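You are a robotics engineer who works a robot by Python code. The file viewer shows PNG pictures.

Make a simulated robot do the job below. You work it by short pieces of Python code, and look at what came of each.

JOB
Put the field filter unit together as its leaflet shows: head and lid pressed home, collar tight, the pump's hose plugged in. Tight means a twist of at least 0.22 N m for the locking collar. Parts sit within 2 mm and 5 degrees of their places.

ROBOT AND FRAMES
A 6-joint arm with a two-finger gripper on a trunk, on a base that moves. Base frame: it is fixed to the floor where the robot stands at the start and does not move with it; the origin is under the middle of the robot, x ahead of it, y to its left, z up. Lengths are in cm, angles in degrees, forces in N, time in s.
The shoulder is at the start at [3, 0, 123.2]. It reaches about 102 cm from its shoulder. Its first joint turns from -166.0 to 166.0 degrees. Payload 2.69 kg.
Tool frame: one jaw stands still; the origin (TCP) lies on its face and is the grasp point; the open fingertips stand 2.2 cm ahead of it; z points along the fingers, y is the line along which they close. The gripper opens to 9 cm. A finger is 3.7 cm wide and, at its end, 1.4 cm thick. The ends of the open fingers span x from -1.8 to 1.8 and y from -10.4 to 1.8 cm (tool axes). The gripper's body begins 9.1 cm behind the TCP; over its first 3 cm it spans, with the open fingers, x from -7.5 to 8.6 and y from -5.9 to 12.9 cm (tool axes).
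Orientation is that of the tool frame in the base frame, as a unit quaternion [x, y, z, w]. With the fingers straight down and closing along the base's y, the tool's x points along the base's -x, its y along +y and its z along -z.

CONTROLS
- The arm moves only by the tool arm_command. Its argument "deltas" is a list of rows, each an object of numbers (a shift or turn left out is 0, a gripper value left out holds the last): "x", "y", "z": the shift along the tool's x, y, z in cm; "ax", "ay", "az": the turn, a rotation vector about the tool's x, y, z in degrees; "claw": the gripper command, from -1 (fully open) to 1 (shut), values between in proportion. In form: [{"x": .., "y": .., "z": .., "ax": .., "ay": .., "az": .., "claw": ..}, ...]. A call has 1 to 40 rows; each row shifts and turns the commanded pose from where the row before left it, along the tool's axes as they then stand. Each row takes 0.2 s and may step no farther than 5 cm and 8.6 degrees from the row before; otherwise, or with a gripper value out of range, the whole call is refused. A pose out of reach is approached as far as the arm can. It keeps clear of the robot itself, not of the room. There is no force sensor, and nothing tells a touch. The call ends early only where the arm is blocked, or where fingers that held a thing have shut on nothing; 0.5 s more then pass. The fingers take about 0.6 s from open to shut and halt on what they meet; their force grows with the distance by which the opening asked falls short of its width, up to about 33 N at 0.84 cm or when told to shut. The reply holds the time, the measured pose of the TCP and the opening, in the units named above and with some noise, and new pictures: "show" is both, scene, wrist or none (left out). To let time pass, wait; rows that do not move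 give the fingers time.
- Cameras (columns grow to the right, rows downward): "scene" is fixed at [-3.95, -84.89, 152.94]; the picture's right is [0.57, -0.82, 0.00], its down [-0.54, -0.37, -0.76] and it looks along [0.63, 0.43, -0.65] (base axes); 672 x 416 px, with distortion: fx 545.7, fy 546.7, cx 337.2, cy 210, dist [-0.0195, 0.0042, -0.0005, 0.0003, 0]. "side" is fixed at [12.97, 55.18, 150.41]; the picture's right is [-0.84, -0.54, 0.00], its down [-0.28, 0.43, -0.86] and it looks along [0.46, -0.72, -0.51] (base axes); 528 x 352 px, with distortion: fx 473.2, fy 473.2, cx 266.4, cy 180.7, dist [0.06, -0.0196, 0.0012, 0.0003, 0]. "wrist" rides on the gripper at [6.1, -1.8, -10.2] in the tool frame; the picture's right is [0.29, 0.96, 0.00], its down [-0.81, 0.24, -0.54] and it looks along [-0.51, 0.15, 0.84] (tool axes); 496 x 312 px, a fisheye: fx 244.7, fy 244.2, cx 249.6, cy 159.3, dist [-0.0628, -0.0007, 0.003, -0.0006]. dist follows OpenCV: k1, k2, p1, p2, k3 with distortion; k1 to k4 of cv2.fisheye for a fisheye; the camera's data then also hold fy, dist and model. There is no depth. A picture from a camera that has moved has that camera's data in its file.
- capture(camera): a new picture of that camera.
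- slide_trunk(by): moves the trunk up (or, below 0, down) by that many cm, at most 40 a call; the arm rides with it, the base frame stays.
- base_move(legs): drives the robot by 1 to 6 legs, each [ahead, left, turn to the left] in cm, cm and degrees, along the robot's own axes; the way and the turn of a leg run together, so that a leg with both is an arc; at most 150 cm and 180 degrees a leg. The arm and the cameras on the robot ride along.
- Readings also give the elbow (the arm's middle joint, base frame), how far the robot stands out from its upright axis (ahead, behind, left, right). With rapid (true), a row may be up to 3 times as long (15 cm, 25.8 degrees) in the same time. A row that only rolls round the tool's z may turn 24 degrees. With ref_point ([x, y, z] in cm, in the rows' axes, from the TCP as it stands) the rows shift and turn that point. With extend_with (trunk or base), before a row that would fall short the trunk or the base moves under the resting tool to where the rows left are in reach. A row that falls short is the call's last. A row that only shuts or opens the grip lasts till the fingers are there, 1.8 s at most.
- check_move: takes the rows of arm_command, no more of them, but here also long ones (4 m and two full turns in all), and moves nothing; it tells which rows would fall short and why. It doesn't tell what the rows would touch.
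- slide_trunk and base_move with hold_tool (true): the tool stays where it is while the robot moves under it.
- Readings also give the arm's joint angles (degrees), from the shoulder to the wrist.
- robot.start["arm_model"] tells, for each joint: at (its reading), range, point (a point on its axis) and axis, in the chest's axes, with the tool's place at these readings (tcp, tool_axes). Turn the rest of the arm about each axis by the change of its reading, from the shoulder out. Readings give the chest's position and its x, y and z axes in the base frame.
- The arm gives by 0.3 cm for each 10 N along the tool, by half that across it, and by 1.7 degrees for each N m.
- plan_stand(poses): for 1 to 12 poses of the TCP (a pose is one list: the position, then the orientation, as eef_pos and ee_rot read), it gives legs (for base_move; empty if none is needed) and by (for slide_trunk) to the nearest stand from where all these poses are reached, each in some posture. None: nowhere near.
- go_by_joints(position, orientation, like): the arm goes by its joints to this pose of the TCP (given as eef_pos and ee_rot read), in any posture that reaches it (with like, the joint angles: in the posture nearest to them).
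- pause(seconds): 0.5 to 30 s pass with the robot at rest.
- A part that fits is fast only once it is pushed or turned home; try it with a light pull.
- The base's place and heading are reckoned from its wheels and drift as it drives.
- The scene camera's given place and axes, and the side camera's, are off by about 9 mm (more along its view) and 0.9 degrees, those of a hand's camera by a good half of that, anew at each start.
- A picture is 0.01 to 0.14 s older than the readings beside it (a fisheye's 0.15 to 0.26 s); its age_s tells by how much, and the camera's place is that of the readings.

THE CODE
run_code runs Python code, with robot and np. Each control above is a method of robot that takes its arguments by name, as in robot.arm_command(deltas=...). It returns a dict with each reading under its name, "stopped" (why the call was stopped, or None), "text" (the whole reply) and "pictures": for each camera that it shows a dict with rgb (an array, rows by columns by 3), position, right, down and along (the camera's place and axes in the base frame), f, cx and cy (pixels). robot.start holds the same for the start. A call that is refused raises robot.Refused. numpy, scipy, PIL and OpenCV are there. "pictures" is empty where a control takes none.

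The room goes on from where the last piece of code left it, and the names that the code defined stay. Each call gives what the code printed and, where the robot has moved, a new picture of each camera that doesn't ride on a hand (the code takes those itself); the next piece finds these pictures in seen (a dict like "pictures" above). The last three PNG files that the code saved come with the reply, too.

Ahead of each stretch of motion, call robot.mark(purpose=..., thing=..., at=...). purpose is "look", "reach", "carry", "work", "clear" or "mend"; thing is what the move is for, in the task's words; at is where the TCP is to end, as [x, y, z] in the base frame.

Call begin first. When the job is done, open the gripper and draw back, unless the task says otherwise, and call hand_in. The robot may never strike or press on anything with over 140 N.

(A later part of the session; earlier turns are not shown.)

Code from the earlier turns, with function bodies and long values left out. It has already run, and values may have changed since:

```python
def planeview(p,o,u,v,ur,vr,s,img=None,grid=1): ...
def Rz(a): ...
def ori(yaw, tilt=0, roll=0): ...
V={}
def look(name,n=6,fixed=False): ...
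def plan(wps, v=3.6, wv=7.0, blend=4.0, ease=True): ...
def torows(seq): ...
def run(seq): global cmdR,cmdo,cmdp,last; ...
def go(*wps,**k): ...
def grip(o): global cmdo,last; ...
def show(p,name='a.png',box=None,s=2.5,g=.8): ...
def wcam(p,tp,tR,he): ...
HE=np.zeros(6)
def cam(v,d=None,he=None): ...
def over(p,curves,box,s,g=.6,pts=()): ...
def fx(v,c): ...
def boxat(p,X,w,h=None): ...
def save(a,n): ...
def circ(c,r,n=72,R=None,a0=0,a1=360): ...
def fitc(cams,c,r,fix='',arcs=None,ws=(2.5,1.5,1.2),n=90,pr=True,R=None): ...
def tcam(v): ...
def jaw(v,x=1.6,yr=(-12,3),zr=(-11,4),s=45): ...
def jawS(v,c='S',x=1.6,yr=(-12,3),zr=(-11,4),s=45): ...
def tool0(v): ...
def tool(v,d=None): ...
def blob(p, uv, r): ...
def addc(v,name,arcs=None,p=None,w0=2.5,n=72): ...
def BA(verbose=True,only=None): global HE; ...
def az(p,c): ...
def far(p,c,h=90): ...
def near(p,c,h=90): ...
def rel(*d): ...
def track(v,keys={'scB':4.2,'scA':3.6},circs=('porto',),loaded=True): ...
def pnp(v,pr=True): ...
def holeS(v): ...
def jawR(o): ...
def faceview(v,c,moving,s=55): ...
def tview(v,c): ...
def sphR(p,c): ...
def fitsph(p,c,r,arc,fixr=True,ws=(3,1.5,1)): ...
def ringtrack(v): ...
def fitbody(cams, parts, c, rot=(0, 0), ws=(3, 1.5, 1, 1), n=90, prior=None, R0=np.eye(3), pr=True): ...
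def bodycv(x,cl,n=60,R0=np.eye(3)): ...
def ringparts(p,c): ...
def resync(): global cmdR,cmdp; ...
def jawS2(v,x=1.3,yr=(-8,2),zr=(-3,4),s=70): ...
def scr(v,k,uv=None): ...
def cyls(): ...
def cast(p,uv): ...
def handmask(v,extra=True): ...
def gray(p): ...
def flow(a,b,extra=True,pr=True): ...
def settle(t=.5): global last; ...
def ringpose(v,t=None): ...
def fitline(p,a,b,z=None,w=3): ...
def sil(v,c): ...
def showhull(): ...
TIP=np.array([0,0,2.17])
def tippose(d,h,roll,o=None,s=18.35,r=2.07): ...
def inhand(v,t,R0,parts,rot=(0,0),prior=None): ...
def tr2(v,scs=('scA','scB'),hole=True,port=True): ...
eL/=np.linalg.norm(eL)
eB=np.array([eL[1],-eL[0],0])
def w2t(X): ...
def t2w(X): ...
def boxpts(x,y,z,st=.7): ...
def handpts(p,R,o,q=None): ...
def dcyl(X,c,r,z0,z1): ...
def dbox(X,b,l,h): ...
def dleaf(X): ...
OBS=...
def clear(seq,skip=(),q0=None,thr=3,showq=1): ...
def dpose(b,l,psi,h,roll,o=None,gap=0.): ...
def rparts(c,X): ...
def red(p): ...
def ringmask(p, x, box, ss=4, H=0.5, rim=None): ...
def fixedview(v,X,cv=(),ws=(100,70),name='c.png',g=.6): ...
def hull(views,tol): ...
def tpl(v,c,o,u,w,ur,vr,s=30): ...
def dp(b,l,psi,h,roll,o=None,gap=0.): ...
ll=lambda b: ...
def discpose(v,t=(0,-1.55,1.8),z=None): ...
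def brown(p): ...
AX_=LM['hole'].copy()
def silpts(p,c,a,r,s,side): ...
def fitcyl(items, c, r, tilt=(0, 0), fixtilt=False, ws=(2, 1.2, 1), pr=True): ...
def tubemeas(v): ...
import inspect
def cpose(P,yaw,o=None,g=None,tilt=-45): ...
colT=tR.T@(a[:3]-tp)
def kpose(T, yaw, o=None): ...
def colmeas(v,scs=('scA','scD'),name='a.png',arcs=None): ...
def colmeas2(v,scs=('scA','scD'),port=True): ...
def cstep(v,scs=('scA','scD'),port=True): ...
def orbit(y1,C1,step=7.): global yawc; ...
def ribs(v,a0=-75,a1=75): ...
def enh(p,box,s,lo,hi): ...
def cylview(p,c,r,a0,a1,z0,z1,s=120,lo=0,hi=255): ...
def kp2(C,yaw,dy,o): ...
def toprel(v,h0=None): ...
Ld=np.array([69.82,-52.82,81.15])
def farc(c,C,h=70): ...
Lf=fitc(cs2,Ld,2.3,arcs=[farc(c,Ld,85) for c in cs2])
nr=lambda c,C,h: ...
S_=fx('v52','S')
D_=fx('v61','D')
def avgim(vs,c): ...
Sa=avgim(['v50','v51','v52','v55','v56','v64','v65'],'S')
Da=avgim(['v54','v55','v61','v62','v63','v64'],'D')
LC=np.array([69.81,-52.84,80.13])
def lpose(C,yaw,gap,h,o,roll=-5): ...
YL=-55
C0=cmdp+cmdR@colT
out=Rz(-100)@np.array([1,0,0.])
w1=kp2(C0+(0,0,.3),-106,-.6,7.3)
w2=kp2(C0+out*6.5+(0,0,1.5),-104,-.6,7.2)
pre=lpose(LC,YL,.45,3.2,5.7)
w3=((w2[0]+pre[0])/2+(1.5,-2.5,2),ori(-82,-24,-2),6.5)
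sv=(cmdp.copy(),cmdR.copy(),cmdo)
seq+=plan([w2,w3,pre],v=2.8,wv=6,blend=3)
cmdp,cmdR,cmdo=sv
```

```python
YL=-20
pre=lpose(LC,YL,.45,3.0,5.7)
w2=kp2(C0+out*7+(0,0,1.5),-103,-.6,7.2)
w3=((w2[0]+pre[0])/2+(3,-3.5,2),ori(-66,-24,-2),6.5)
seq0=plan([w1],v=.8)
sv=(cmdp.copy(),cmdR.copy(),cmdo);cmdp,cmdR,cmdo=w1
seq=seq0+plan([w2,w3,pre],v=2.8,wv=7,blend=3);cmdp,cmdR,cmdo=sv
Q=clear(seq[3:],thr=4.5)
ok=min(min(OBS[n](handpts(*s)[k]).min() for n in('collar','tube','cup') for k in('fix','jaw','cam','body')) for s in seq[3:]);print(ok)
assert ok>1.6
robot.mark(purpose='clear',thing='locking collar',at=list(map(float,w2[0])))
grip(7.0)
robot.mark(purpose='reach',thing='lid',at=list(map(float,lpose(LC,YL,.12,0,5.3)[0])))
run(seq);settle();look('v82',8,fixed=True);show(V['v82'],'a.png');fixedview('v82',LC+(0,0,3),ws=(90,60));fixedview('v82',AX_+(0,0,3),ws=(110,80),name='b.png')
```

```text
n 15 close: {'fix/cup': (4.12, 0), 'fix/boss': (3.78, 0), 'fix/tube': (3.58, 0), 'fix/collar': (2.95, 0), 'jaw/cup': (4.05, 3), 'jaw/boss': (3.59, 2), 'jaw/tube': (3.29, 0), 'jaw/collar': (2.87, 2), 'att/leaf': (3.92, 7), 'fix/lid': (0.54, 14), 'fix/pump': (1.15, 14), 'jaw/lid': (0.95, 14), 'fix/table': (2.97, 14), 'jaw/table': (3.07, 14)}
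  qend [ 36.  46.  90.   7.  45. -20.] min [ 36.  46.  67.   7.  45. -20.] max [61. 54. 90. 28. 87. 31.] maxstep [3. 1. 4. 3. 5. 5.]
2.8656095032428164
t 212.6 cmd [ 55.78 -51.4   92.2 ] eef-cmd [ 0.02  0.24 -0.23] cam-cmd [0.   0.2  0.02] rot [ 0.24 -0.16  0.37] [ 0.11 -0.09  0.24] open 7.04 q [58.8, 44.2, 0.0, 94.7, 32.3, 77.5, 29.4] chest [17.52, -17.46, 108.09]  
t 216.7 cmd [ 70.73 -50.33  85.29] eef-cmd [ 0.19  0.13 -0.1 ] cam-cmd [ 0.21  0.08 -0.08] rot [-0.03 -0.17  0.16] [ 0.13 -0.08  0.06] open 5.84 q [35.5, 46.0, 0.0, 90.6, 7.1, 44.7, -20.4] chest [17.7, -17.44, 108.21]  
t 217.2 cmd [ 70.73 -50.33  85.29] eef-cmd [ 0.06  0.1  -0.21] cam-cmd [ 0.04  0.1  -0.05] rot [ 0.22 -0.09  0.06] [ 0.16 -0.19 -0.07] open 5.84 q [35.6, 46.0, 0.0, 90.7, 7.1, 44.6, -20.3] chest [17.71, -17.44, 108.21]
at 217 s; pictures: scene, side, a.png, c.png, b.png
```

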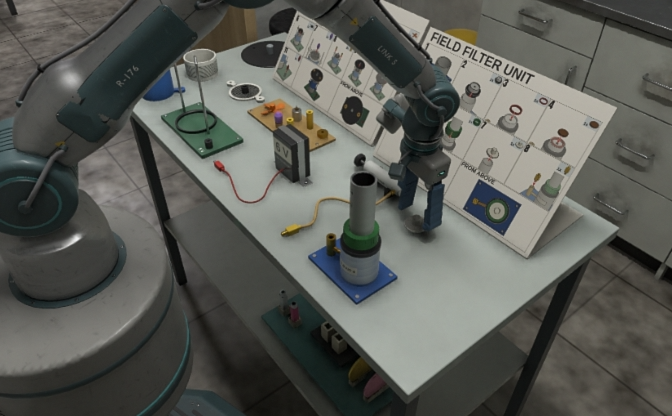

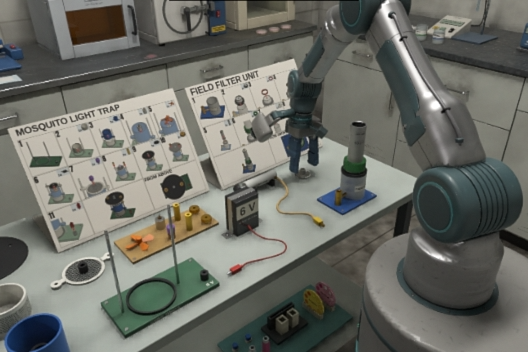

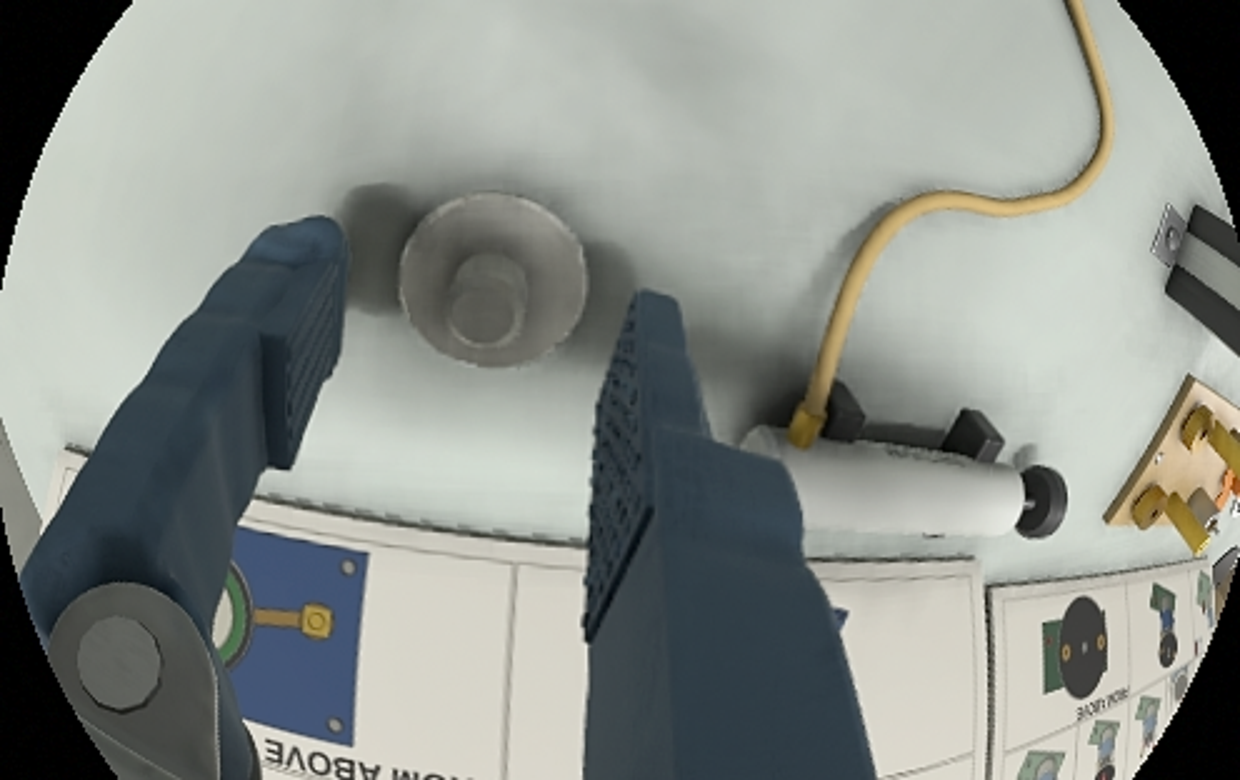

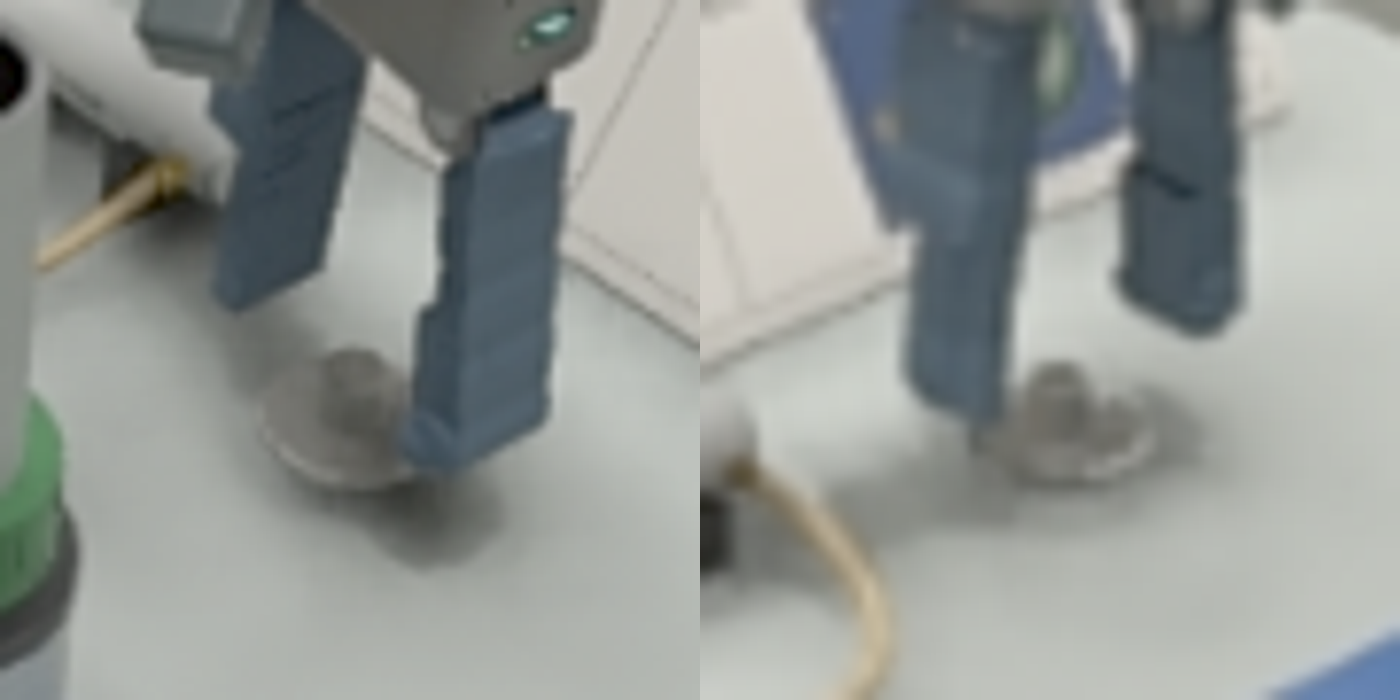

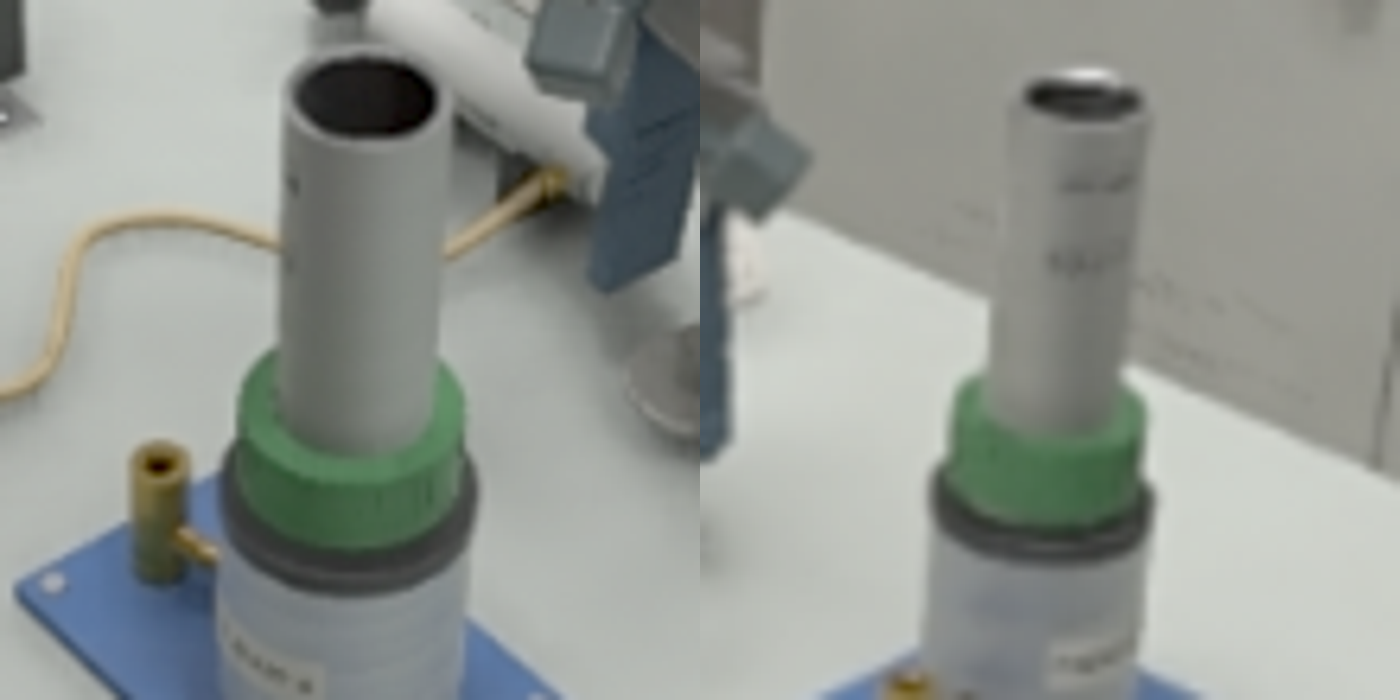

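```python
v='v82';c=cam(v);tp,tR=tool(v);print(tp-cmdp)
a=fitc([c],(69.81,-52.84,81.08),2.35,fix='z');a2=fitc([c],(69.81,-52.84,81.08),2.33,fix='r')
k=fitc([c],(69.81,-52.84,82.55),.87,fix='z',arcs=[(-100,60)])
save(over(c,[circ(a[:3],a[3]),circ(k[:3],k[3])],(150,65,245,160),9,g=.8),'a.png')
q=dict(cam('v82'));pv=planeview(q,t2w(np.array([35.2,0,0.])).ravel(),-np.r_[eL[:2],0],-(np.r_[eB[:2],0]*14.5+np.array([0,0,26.4]))/30.1,(-27,-12),(-10,0),60,grid=0);save(pv,'b.png')
```

```text
[ 0.034  0.065 -0.088]
fit [ 69.841 -52.786  81.08    2.353] mad 0.24 n [90]
fit [ 69.787 -52.764  81.213   2.33 ] mad 0.24 n [90]
fit [ 69.95  -52.831  82.55    0.722] mad 0.09 n [40]
at 217 s; pictures: a.png, b.png
```

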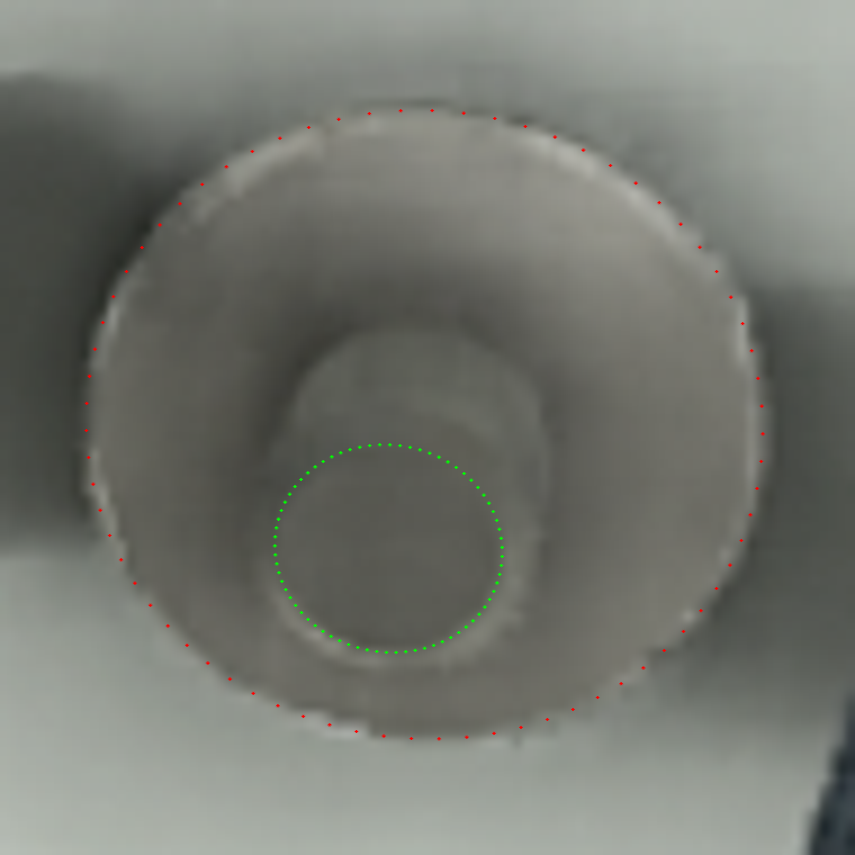

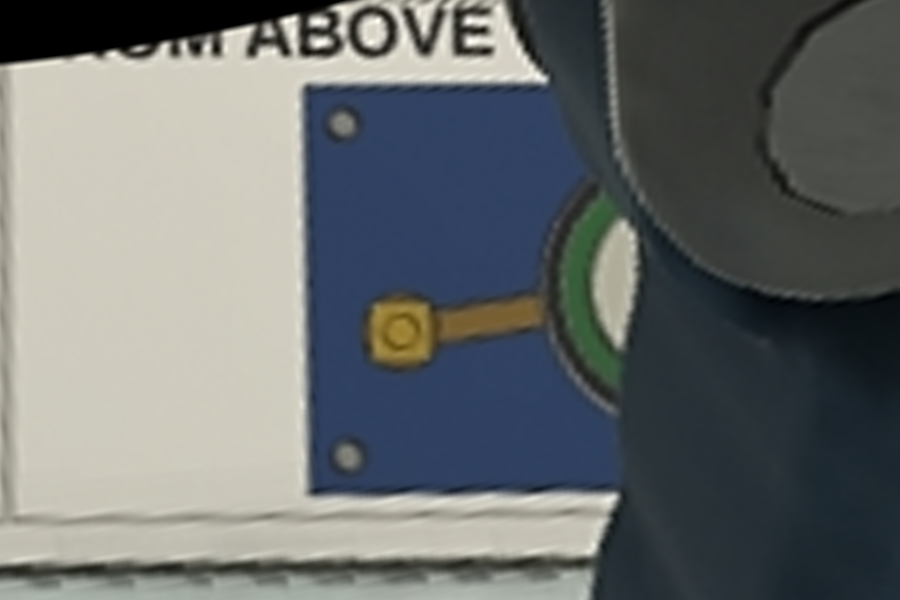

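```python
LC=np.array([69.83,-52.79,80.13]);off=np.array([.03,.07,-.05])
go(lpose(LC-off,YL,.35,1.0,5.6),lpose(LC-off,YL,.12,0.0,5.3),v=1.2,blend=.4);settle();look('v83',8,fixed=True)
v='v83';c=cam(v);tp,tR=tool(v);print(tp-cmdp,'tip',tp+tR@TIP,'bar',tp+tR@np.array([0,-5.38,.9]))
a=fitc([c],(69.83,-52.79,81.08),2.35,fix='z');print(tR.T@(a[:3]-tp))
show(V[v],'a.png');fixedview(v,LC+(0,0,1.5),ws=(60,40))
```

```text
t 218.2 cmd [ 70.6  -50.66  82.34] eef-cmd [ 0.1   0.35 -0.1 ] cam-cmd [0.06 0.18 0.09] rot [ 0.24  0.03 -0.16] [ 0.36  0.02 -0.05] open 5.37 q [35.8, 48.8, 0.0, 90.5, 7.5, 42.3, -21.0] chest [17.7, -17.44, 108.22]  
t 218.7 cmd [ 70.6  -50.66  82.34] eef-cmd [ 0.1   0.36 -0.11] cam-cmd [ 0.09  0.24 -0.02] rot [ 0.13  0.05 -0.05] [ 0.17  0.11 -0.14] open 5.43 q [35.8, 48.8, 0.0, 90.5, 7.3, 42.3, -20.8] chest [17.69, -17.43, 108.21]  
[ 0.062  0.199 -0.043] tip [ 70.727 -50.273  80.137] bar [ 68.848 -55.412  80.923]
fit [ 69.828 -52.716  81.08    2.345] mad 0.4 n [81]
[ 0.007 -2.509  0.999]
at 219 s; pictures: scene, side, a.png, c.png
```

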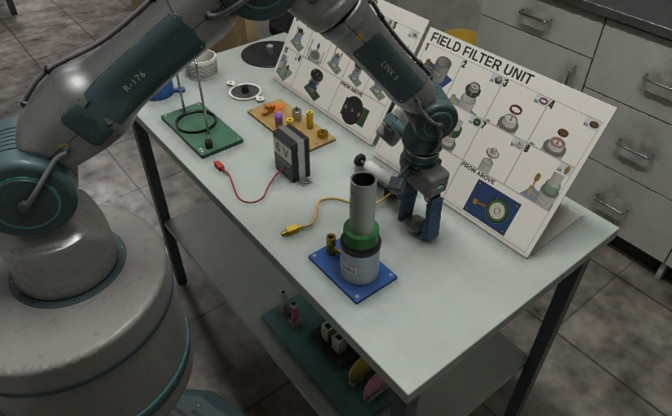

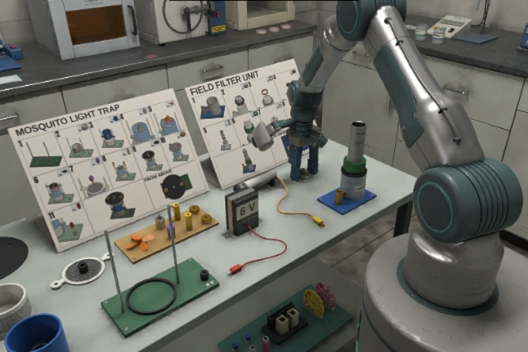

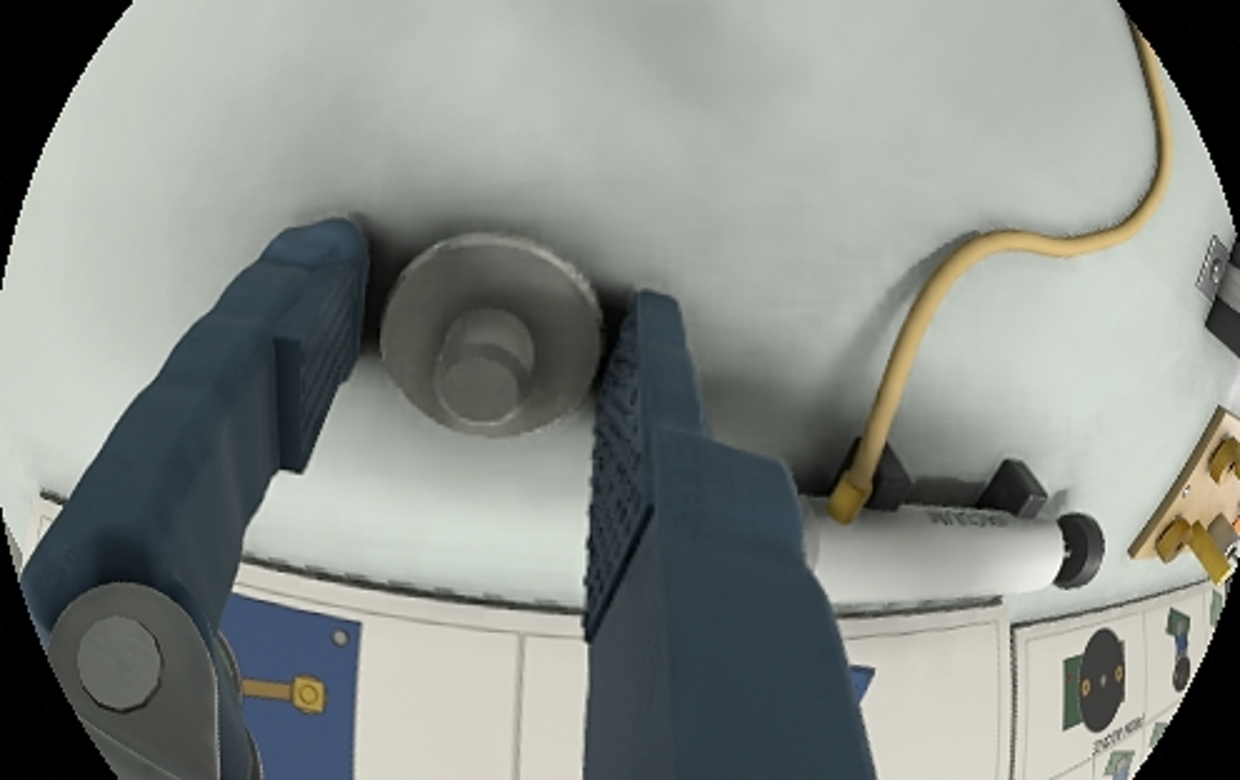

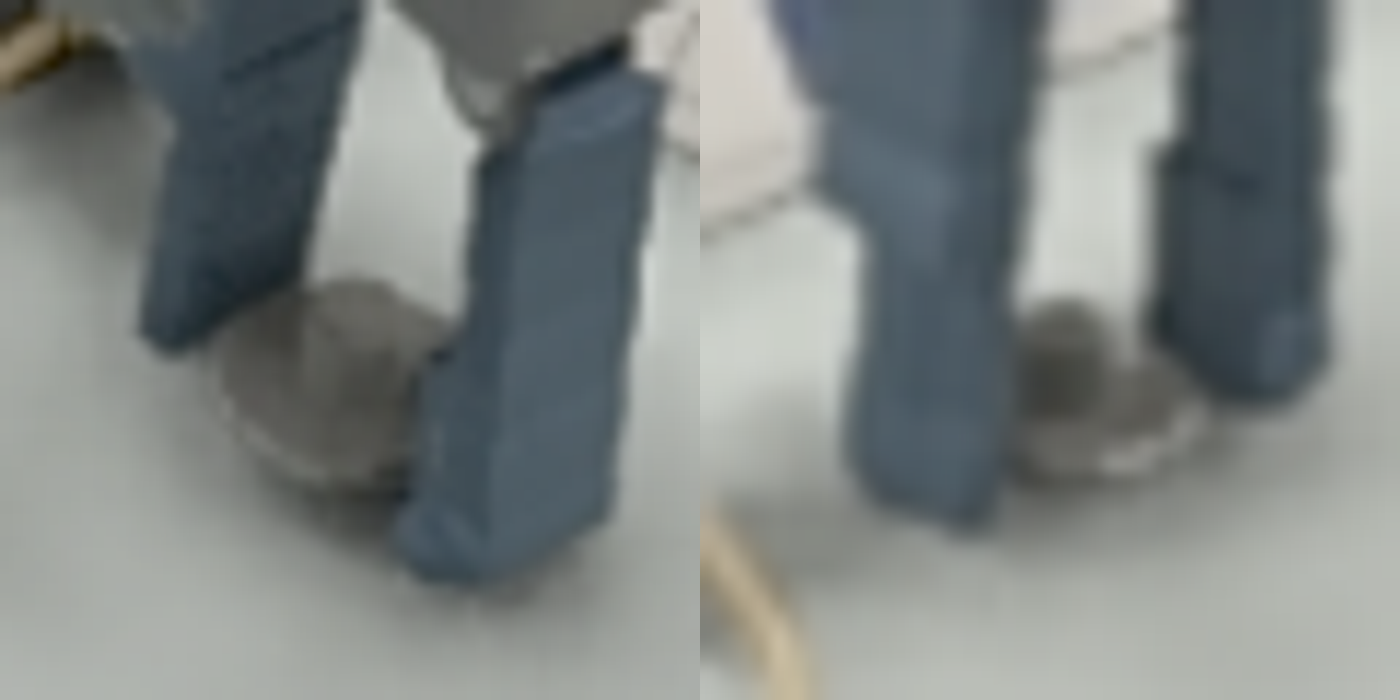

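```python
run([(cmdp,cmdR,4.95),(cmdp,cmdR,4.55),(cmdp,cmdR,4.1),(cmdp,cmdR,0.)]);look('v84',8,fixed=True)
v='v84';c=cam(v);tp,tR=tool(v);print(tp-cmdp)
for u in('v82','v83'):
    a=fitc([cam(u)],(69.83,-52.75,81.08),2.35,fix='z',pr=False);k=fitc([cam(u)],a[:3]+(0,0,1.7),.7,fix='xy',arcs=[(-100,60)]);k2=fitc([cam(u)],a[:3]+(0,0,.12),.88,fix='xy',arcs=[(100,220)])
a=fitc([c],(69.87,-52.6,81.08),2.35,fix='z',ws=(4,2,1.2));print(tR.T@(a[:3]-tp))
save(np.hstack([enh(V[u],(140,80,255,190),7,30,190) for u in('v83','v84')]),'a.png');fixedview(v,LC+(0,0,1.5),ws=(60,40))
```

```text
t 220.1 cmd [ 70.6  -50.66  82.34] eef-cmd [ 0.14  0.35 -0.12] cam-cmd [ 0.13  0.23 -0.03] rot [-0.08  0.19  0.18] [-0.03  0.17  0.12] open 4.51 q [35.7, 48.8, 0.0, 90.4, 7.0, 42.2, -20.8] chest [17.69, -17.43, 108.21]  
[ 0.088  0.191 -0.049]
fit [ 69.841 -52.785  82.773   0.713] mad 0.08 n [40]
fit [ 69.841 -52.785  81.346   0.927] mad 0.18 n [30]
fit [ 69.827 -52.72   82.815   0.707] mad 0.2 n [40]
fit [ 69.827 -52.72   81.305   0.899] mad 0.25 n [30]
fit [ 69.97  -52.425  81.08    2.366] mad 0.29 n [62]
[ 0.009 -2.185  1.03 ]
at 220 s; pictures: scene, side, a.png, c.png
```

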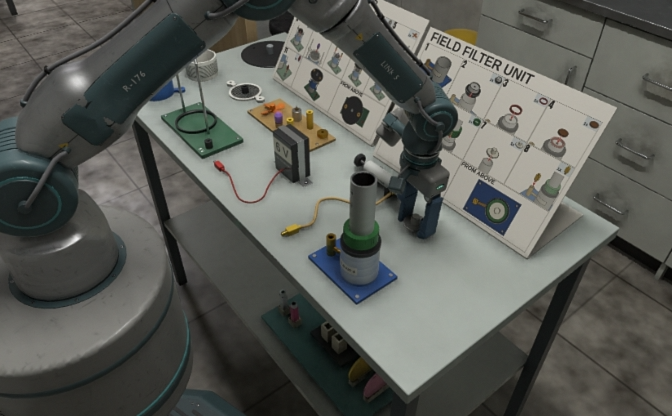

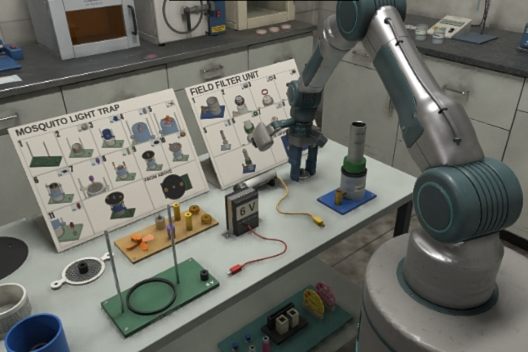

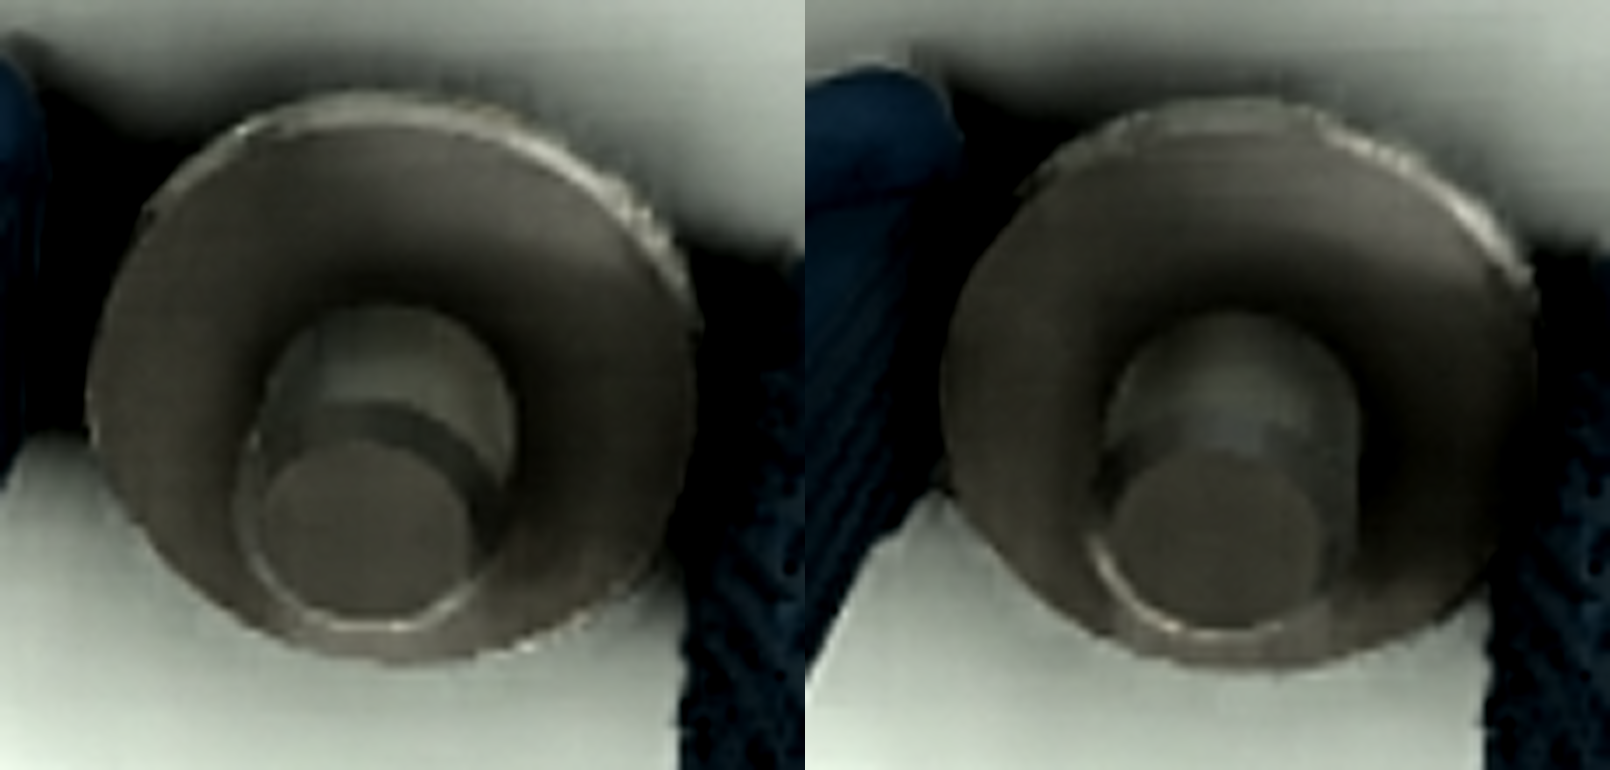

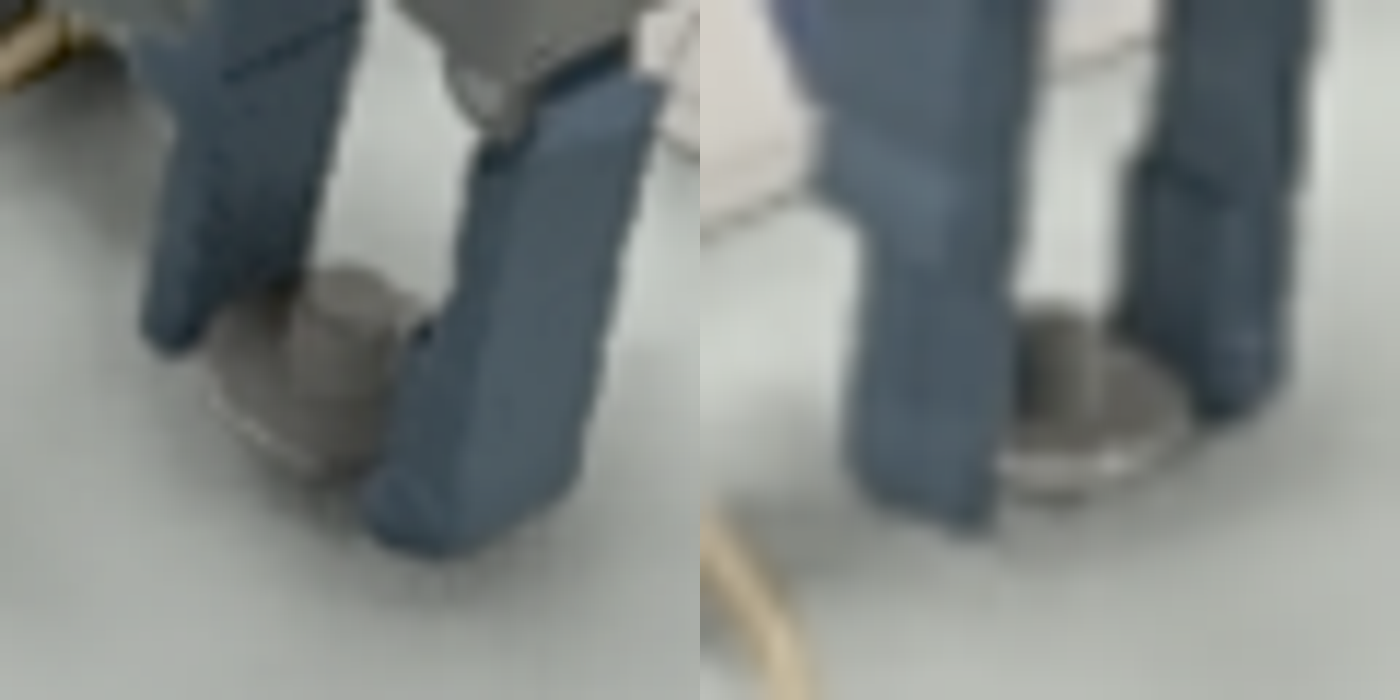

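```python
LP=[(2.35,0,[(-75,35),(110,215)]),(.71,1.71,(0,360)),(.9,.23,(100,220))]
tp84,tR84=tool('v84')
def lidfit(v,x0):
    # lid pose in the frame that the world had at v84, riding with the tool
    c=wcam(V[v],tp84,tR84,HE);x=fitbody([c],[LP],x0[:3],x0[3:],ws=(2.5,1.5,1,1));return x,c
x83=fitbody([cam('v83')],[LP],(69.83,-52.72,81.08),ws=(1.5,1,1))
x84,c=lidfit('v84',np.r_[69.97,-52.425,81.08,0,0])
lidT=tR84.T@(np.array([69.97,-52.425,81.08])-tp84);lidA=tR84.T@np.array([0,0,1.]);print(lidT,lidA)
TT=np.array([53.04,-50.44,101.87])
def lidpose(P,yaw=YL,roll=-5,tilt=0):
    R=ori(yaw,tilt,roll);return (np.array(P)-R@lidT,R,None)
robot.mark(purpose='carry',thing='lid',at=list(map(float,lidpose(TT+(0,0,.25))[0])))
go((rel(0,0,2.5),),v=1.2);look('v85',6,fixed=True);x85,c=lidfit('v85',x84)
save(np.hstack([enh(V[u],(140,80,255,190),7,30,190) for u in('v84','v85')]),'a.png');fixedview('v85',LC+(0,0,3.5),ws=(60,40))
```

```text
body [ 69.83 -52.72  81.07   0.06   1.45] mad 0.24 162
body [ 69.96 -52.42  81.11   0.47   0.6 ] mad 0.27 159
[ 0.009 -2.184  1.03 ] [ 0.003  0.085 -0.996]
t 221.3 cmd [ 70.6  -50.66  84.84] eef-cmd [ 0.1   0.08 -0.18] cam-cmd [ 0.02 -0.06  0.09] rot [0.13 0.04 0.17] [0.09 0.04 0.15] open 4.51 q [36.0, 46.5, 0.0, 90.3, 6.9, 44.6, -20.9] chest [17.7, -17.44, 108.21]  
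body [ 69.92 -52.39  81.18  -0.49   0.7 ] mad 0.25 146
at 221 s; pictures: scene, side, a.png, c.png
```

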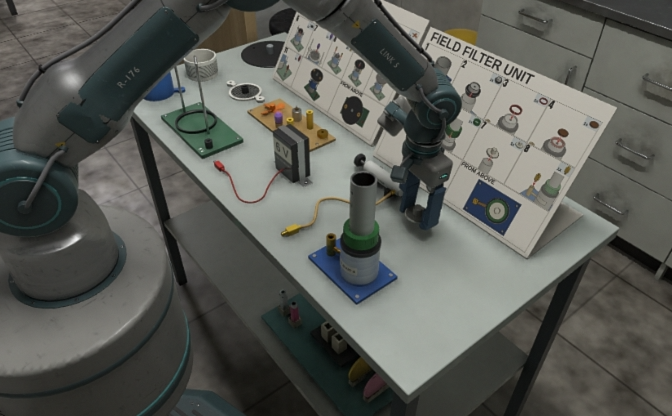

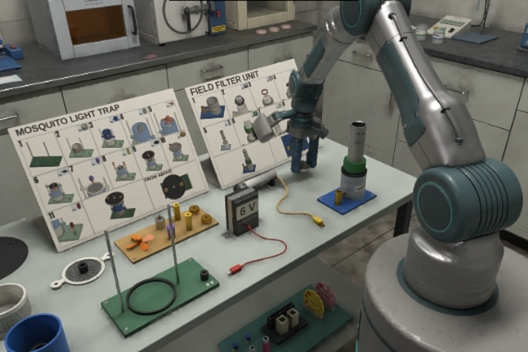

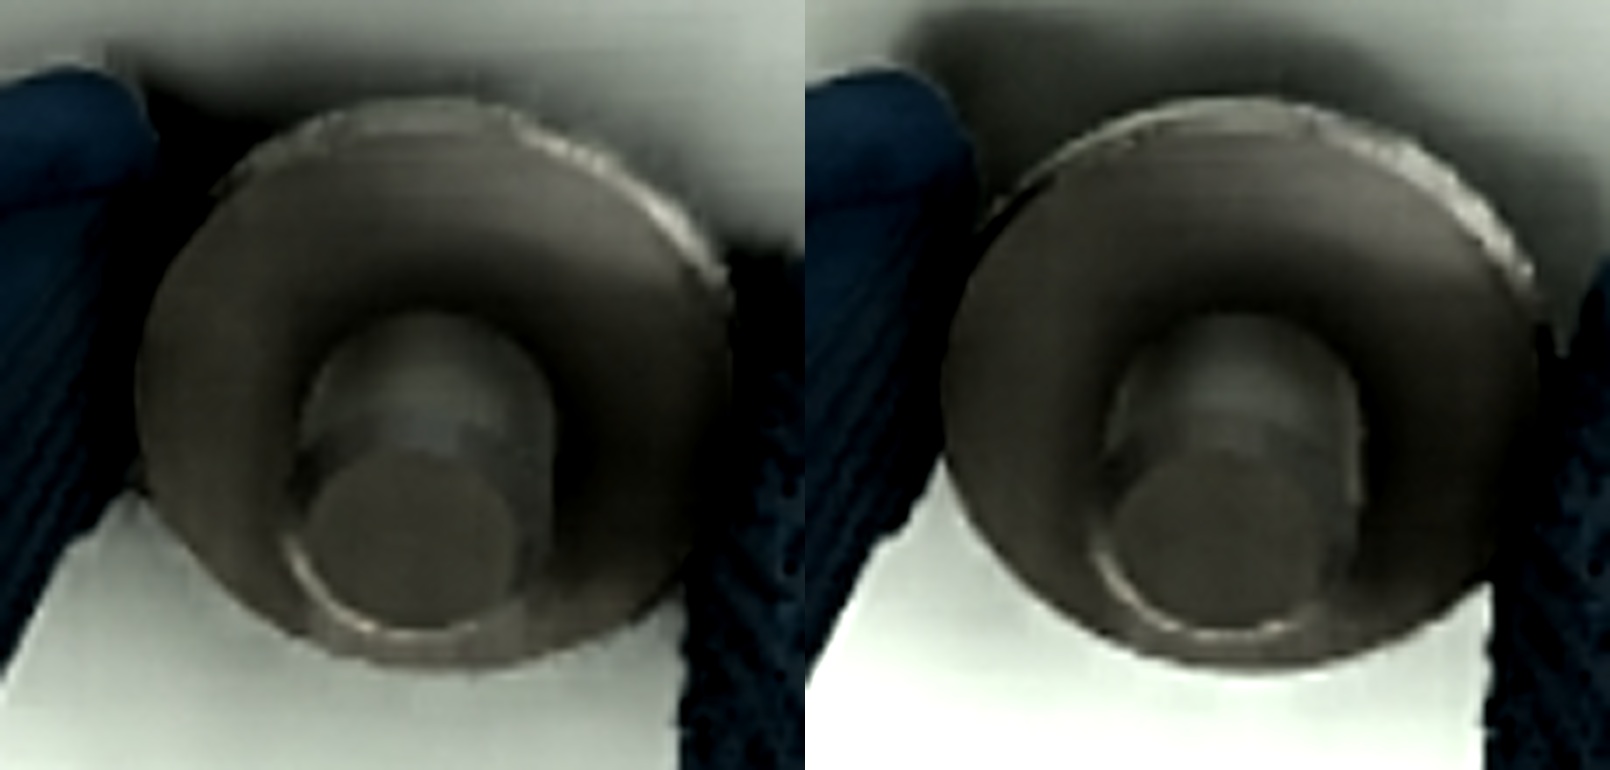

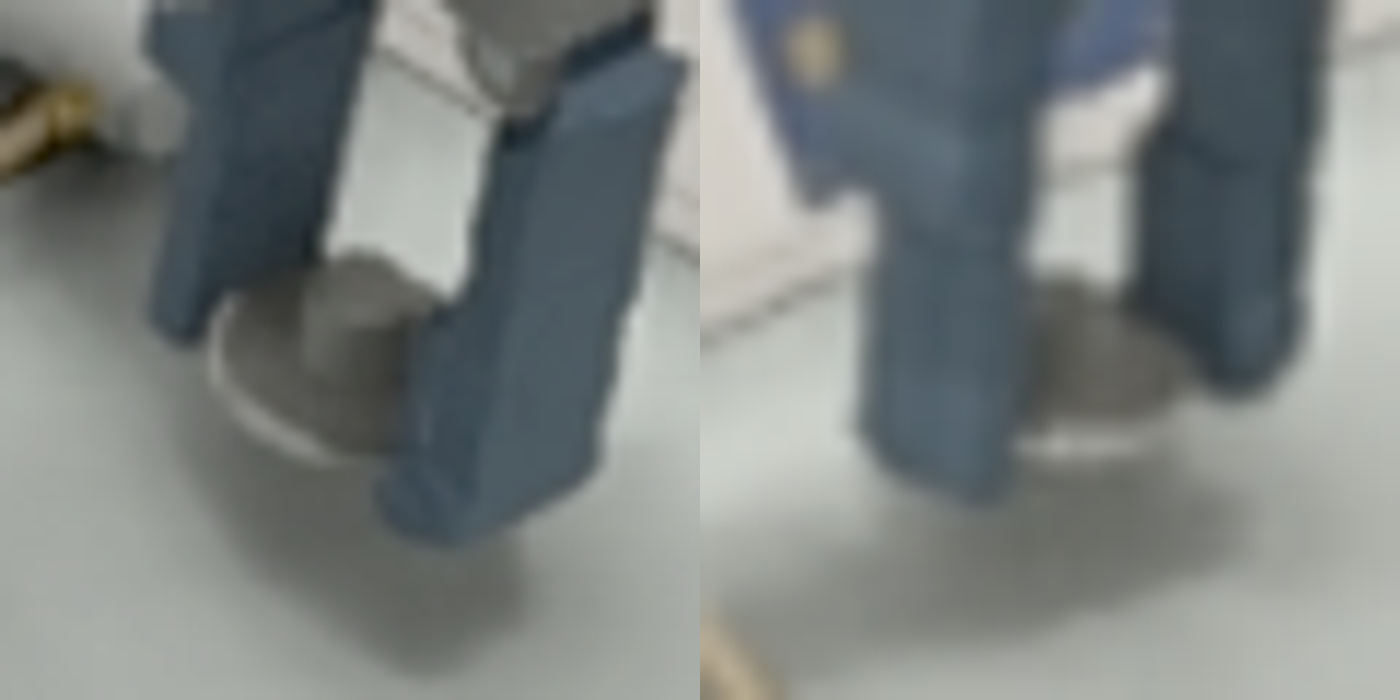

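```python
off=np.array([-.05,.12,.08])
seq=plan([lidpose((67.5,-52,105.5)),lidpose(TT+(1.5,-.3,4.2)),lidpose(TT-off+(0,0,2.0))],v=3.0,blend=4)
clear(seq,skip=('lid',),thr=3)
print([round(float(dcyl(circ(p+R@(lidT-.95*lidA),2.35),AX_,2,90,101.9).min()),1) for p,R,o in seq])
run(seq);settle();look('v86',8,fixed=True);x86,c=lidfit('v86',x85);show(V['v86'],'a.png');fixedview('v86',TT+(0,0,1),ws=(70,45))
```

```text
n 14 close: {'fix/pump': (1.51, 0), 'fix/tube': (0.85, 13), 'jaw/tube': (2.08, 13)}
  qend [ 46.  14. 111.   5.  58. -29.] min [ 36.  14.  88.   5.  46. -29.] max [ 46.  45. 111.   7.  66. -19.] maxstep [2. 3. 5. 0. 3. 2.]
[13.8, 12.5, 11.8, 11.5, 11.1, 10.8, 10.4, 9.3, 7.4, 4.9, 3.2, 3.1, 1.9, 1.0]
t 224.4 cmd [ 53.81 -48.6  105.01] eef-cmd [ 0.04  0.11 -0.11] cam-cmd [0.16 0.13 0.04] rot [0.13 0.04 0.17] [0.16 0.08 0.18] open 4.51 q [45.8, 13.7, 0.0, 110.8, 5.4, 57.7, -28.7] chest [17.55, -17.33, 108.15]  
t 224.9 cmd [ 53.81 -48.6  105.01] eef-cmd [ 0.06  0.11 -0.07] cam-cmd [0.18 0.12 0.08] rot [0.13 0.04 0.17] [0.14 0.1  0.18] open 4.51 q [45.8, 13.7, 0.0, 110.8, 5.4, 57.8, -28.6] chest [17.55, -17.33, 108.15]  
body [ 69.87 -52.38  81.28   0.78   0.96] mad 0.27 132
at 225 s; pictures: scene, side, a.png, c.png
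```

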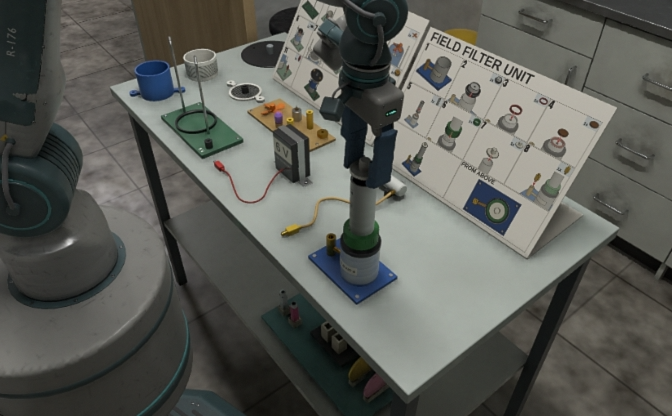

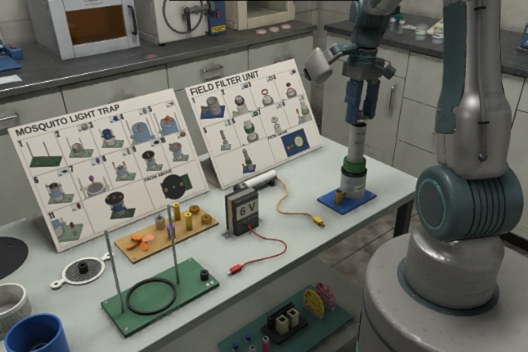

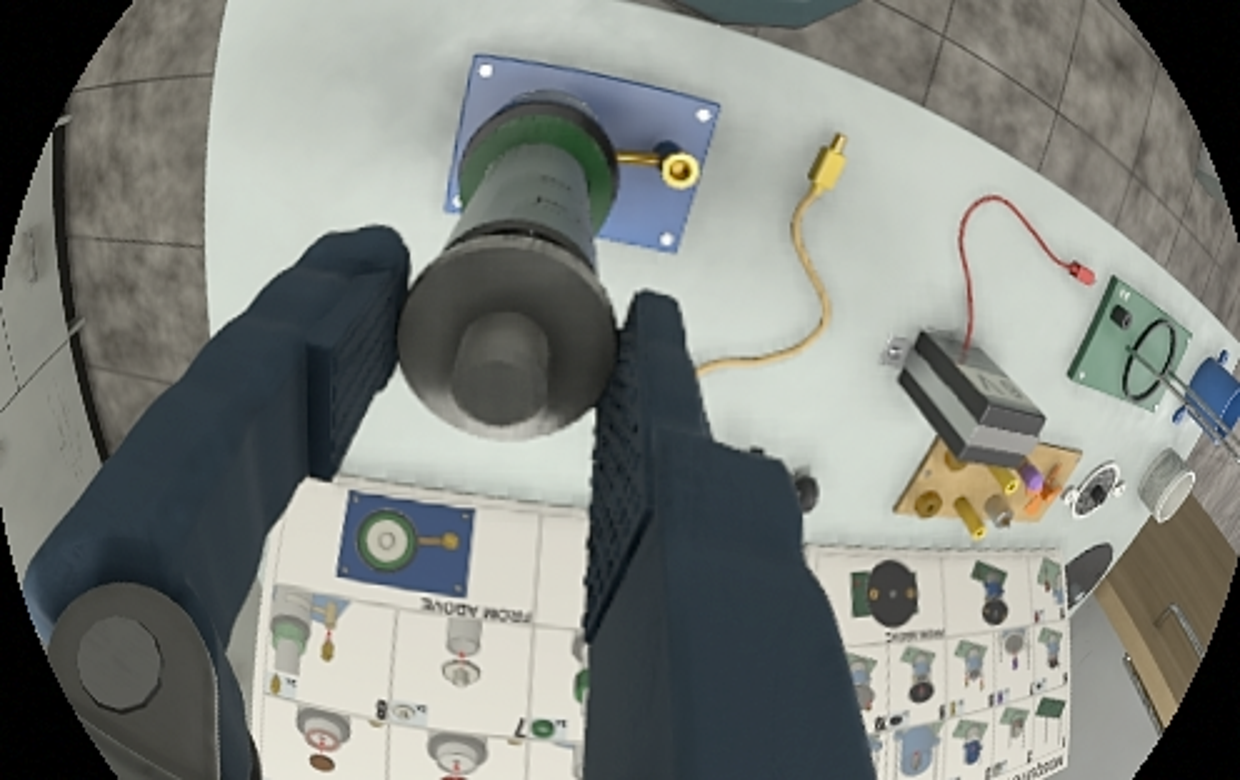

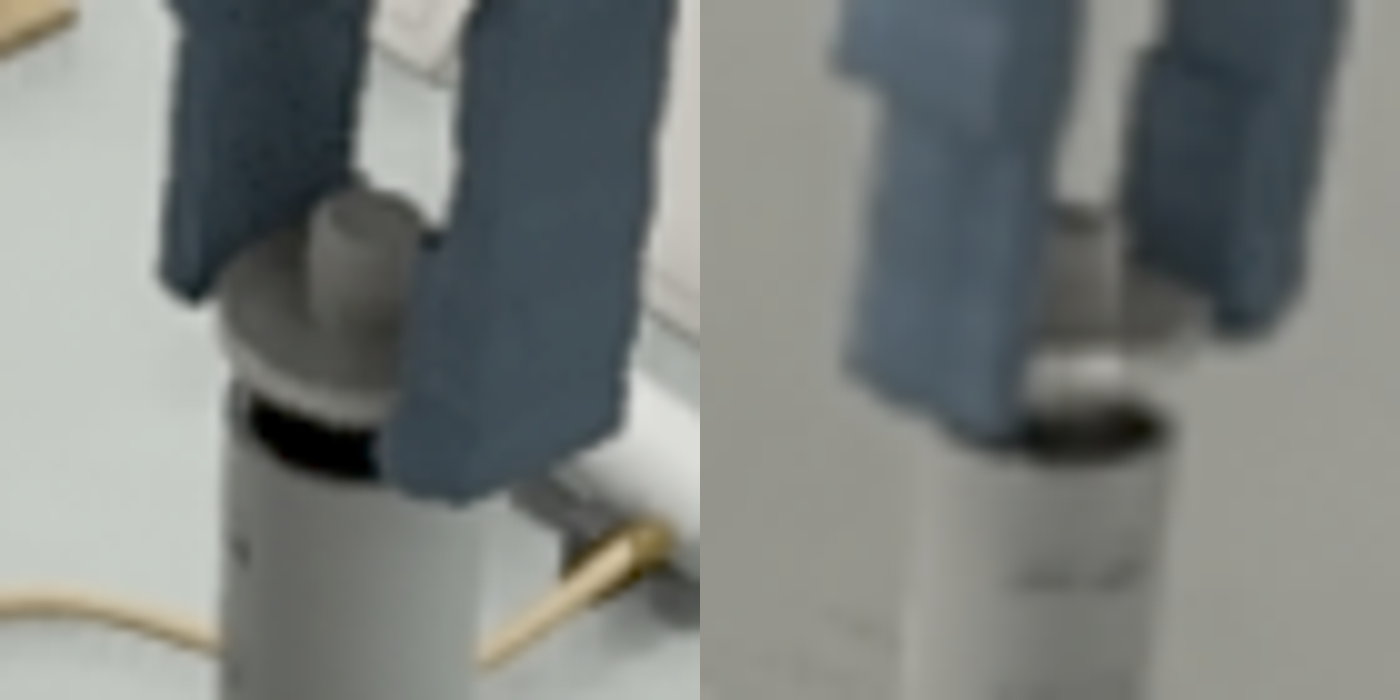

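```python
v='v86';tp,tR=tr2(v,scs=('scA','scB','scD'),hole=False);c=cam(v);L=tp+tR@lidT;print('lid kin',L)
s,d=fx('v82','S'),fx('v82','D')
x=fitcyl([(s,(3,9),(3,8)),(d,(3,10),(3,10))],np.r_[53.04,-50.44,90.8],2.0);print('tube top S/D',x[:2]+np.radians(x[2:4])*11.07)
t=fitc([s,d],TT-(0,0,.1),1.72,fix='r')
tw=fitc([c],TT,2.0,fix='zr',arcs=[(100,205)],ws=(1.5,1,1))
xw=fitcyl([(c,(3,10),(3,10))],np.r_[53.04,-50.44,90.8],2.0,fixtilt=True);print(xw)
kS=fitc([fx(v,'S')],L+(0,0,1.71),.8,fix='z');
save(np.hstack([over(c,[circ(L,2.35),circ(L+(0,0,1.71),.71),circ(TT,2.0),circ(TT,1.8)],(150,70,260,185),7,g=.6),enh(V['v84'],(150,70,260,185),7,30,190)]),'a.png')
fixedview(v,TT+(0,0,1),[circ(L,2.35),circ(L+(0,0,1.71),.71),circ(TT,2.0)],ws=(50,35))
```

```text
v86 tool [ 53.93 -48.5  105.02] -cmd [0.11 0.1  0.01] [0.13 0.08 0.19] d [-0.   -0.02  0.01 -0.01  0.01  0.02] maxres 0.7
lid kin [ 53.209 -50.458 103.8  ]
cyl [ 0.05 -0.02] lean x,y [0.23 0.18] r [2.05 2.  ] mad 0.11
tube top S/D [ 53.145 -50.484]
fit [ 53.076 -50.496 101.8     1.72 ] mad 0.18 n [90, 90]
fit [ 53.085 -50.412 101.87    2.   ] mad 0.2 n [26]
cyl [-0.06  0.1 ] lean x,y [-0. -0.] r [2.] mad 0.19
[ 52.992 -50.398  -0.     -0.      2.   ]
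fit [ 52.943 -50.636 105.51    0.858] mad 0.12 n [70]
at 225 s; pictures: a.png, c.png
```

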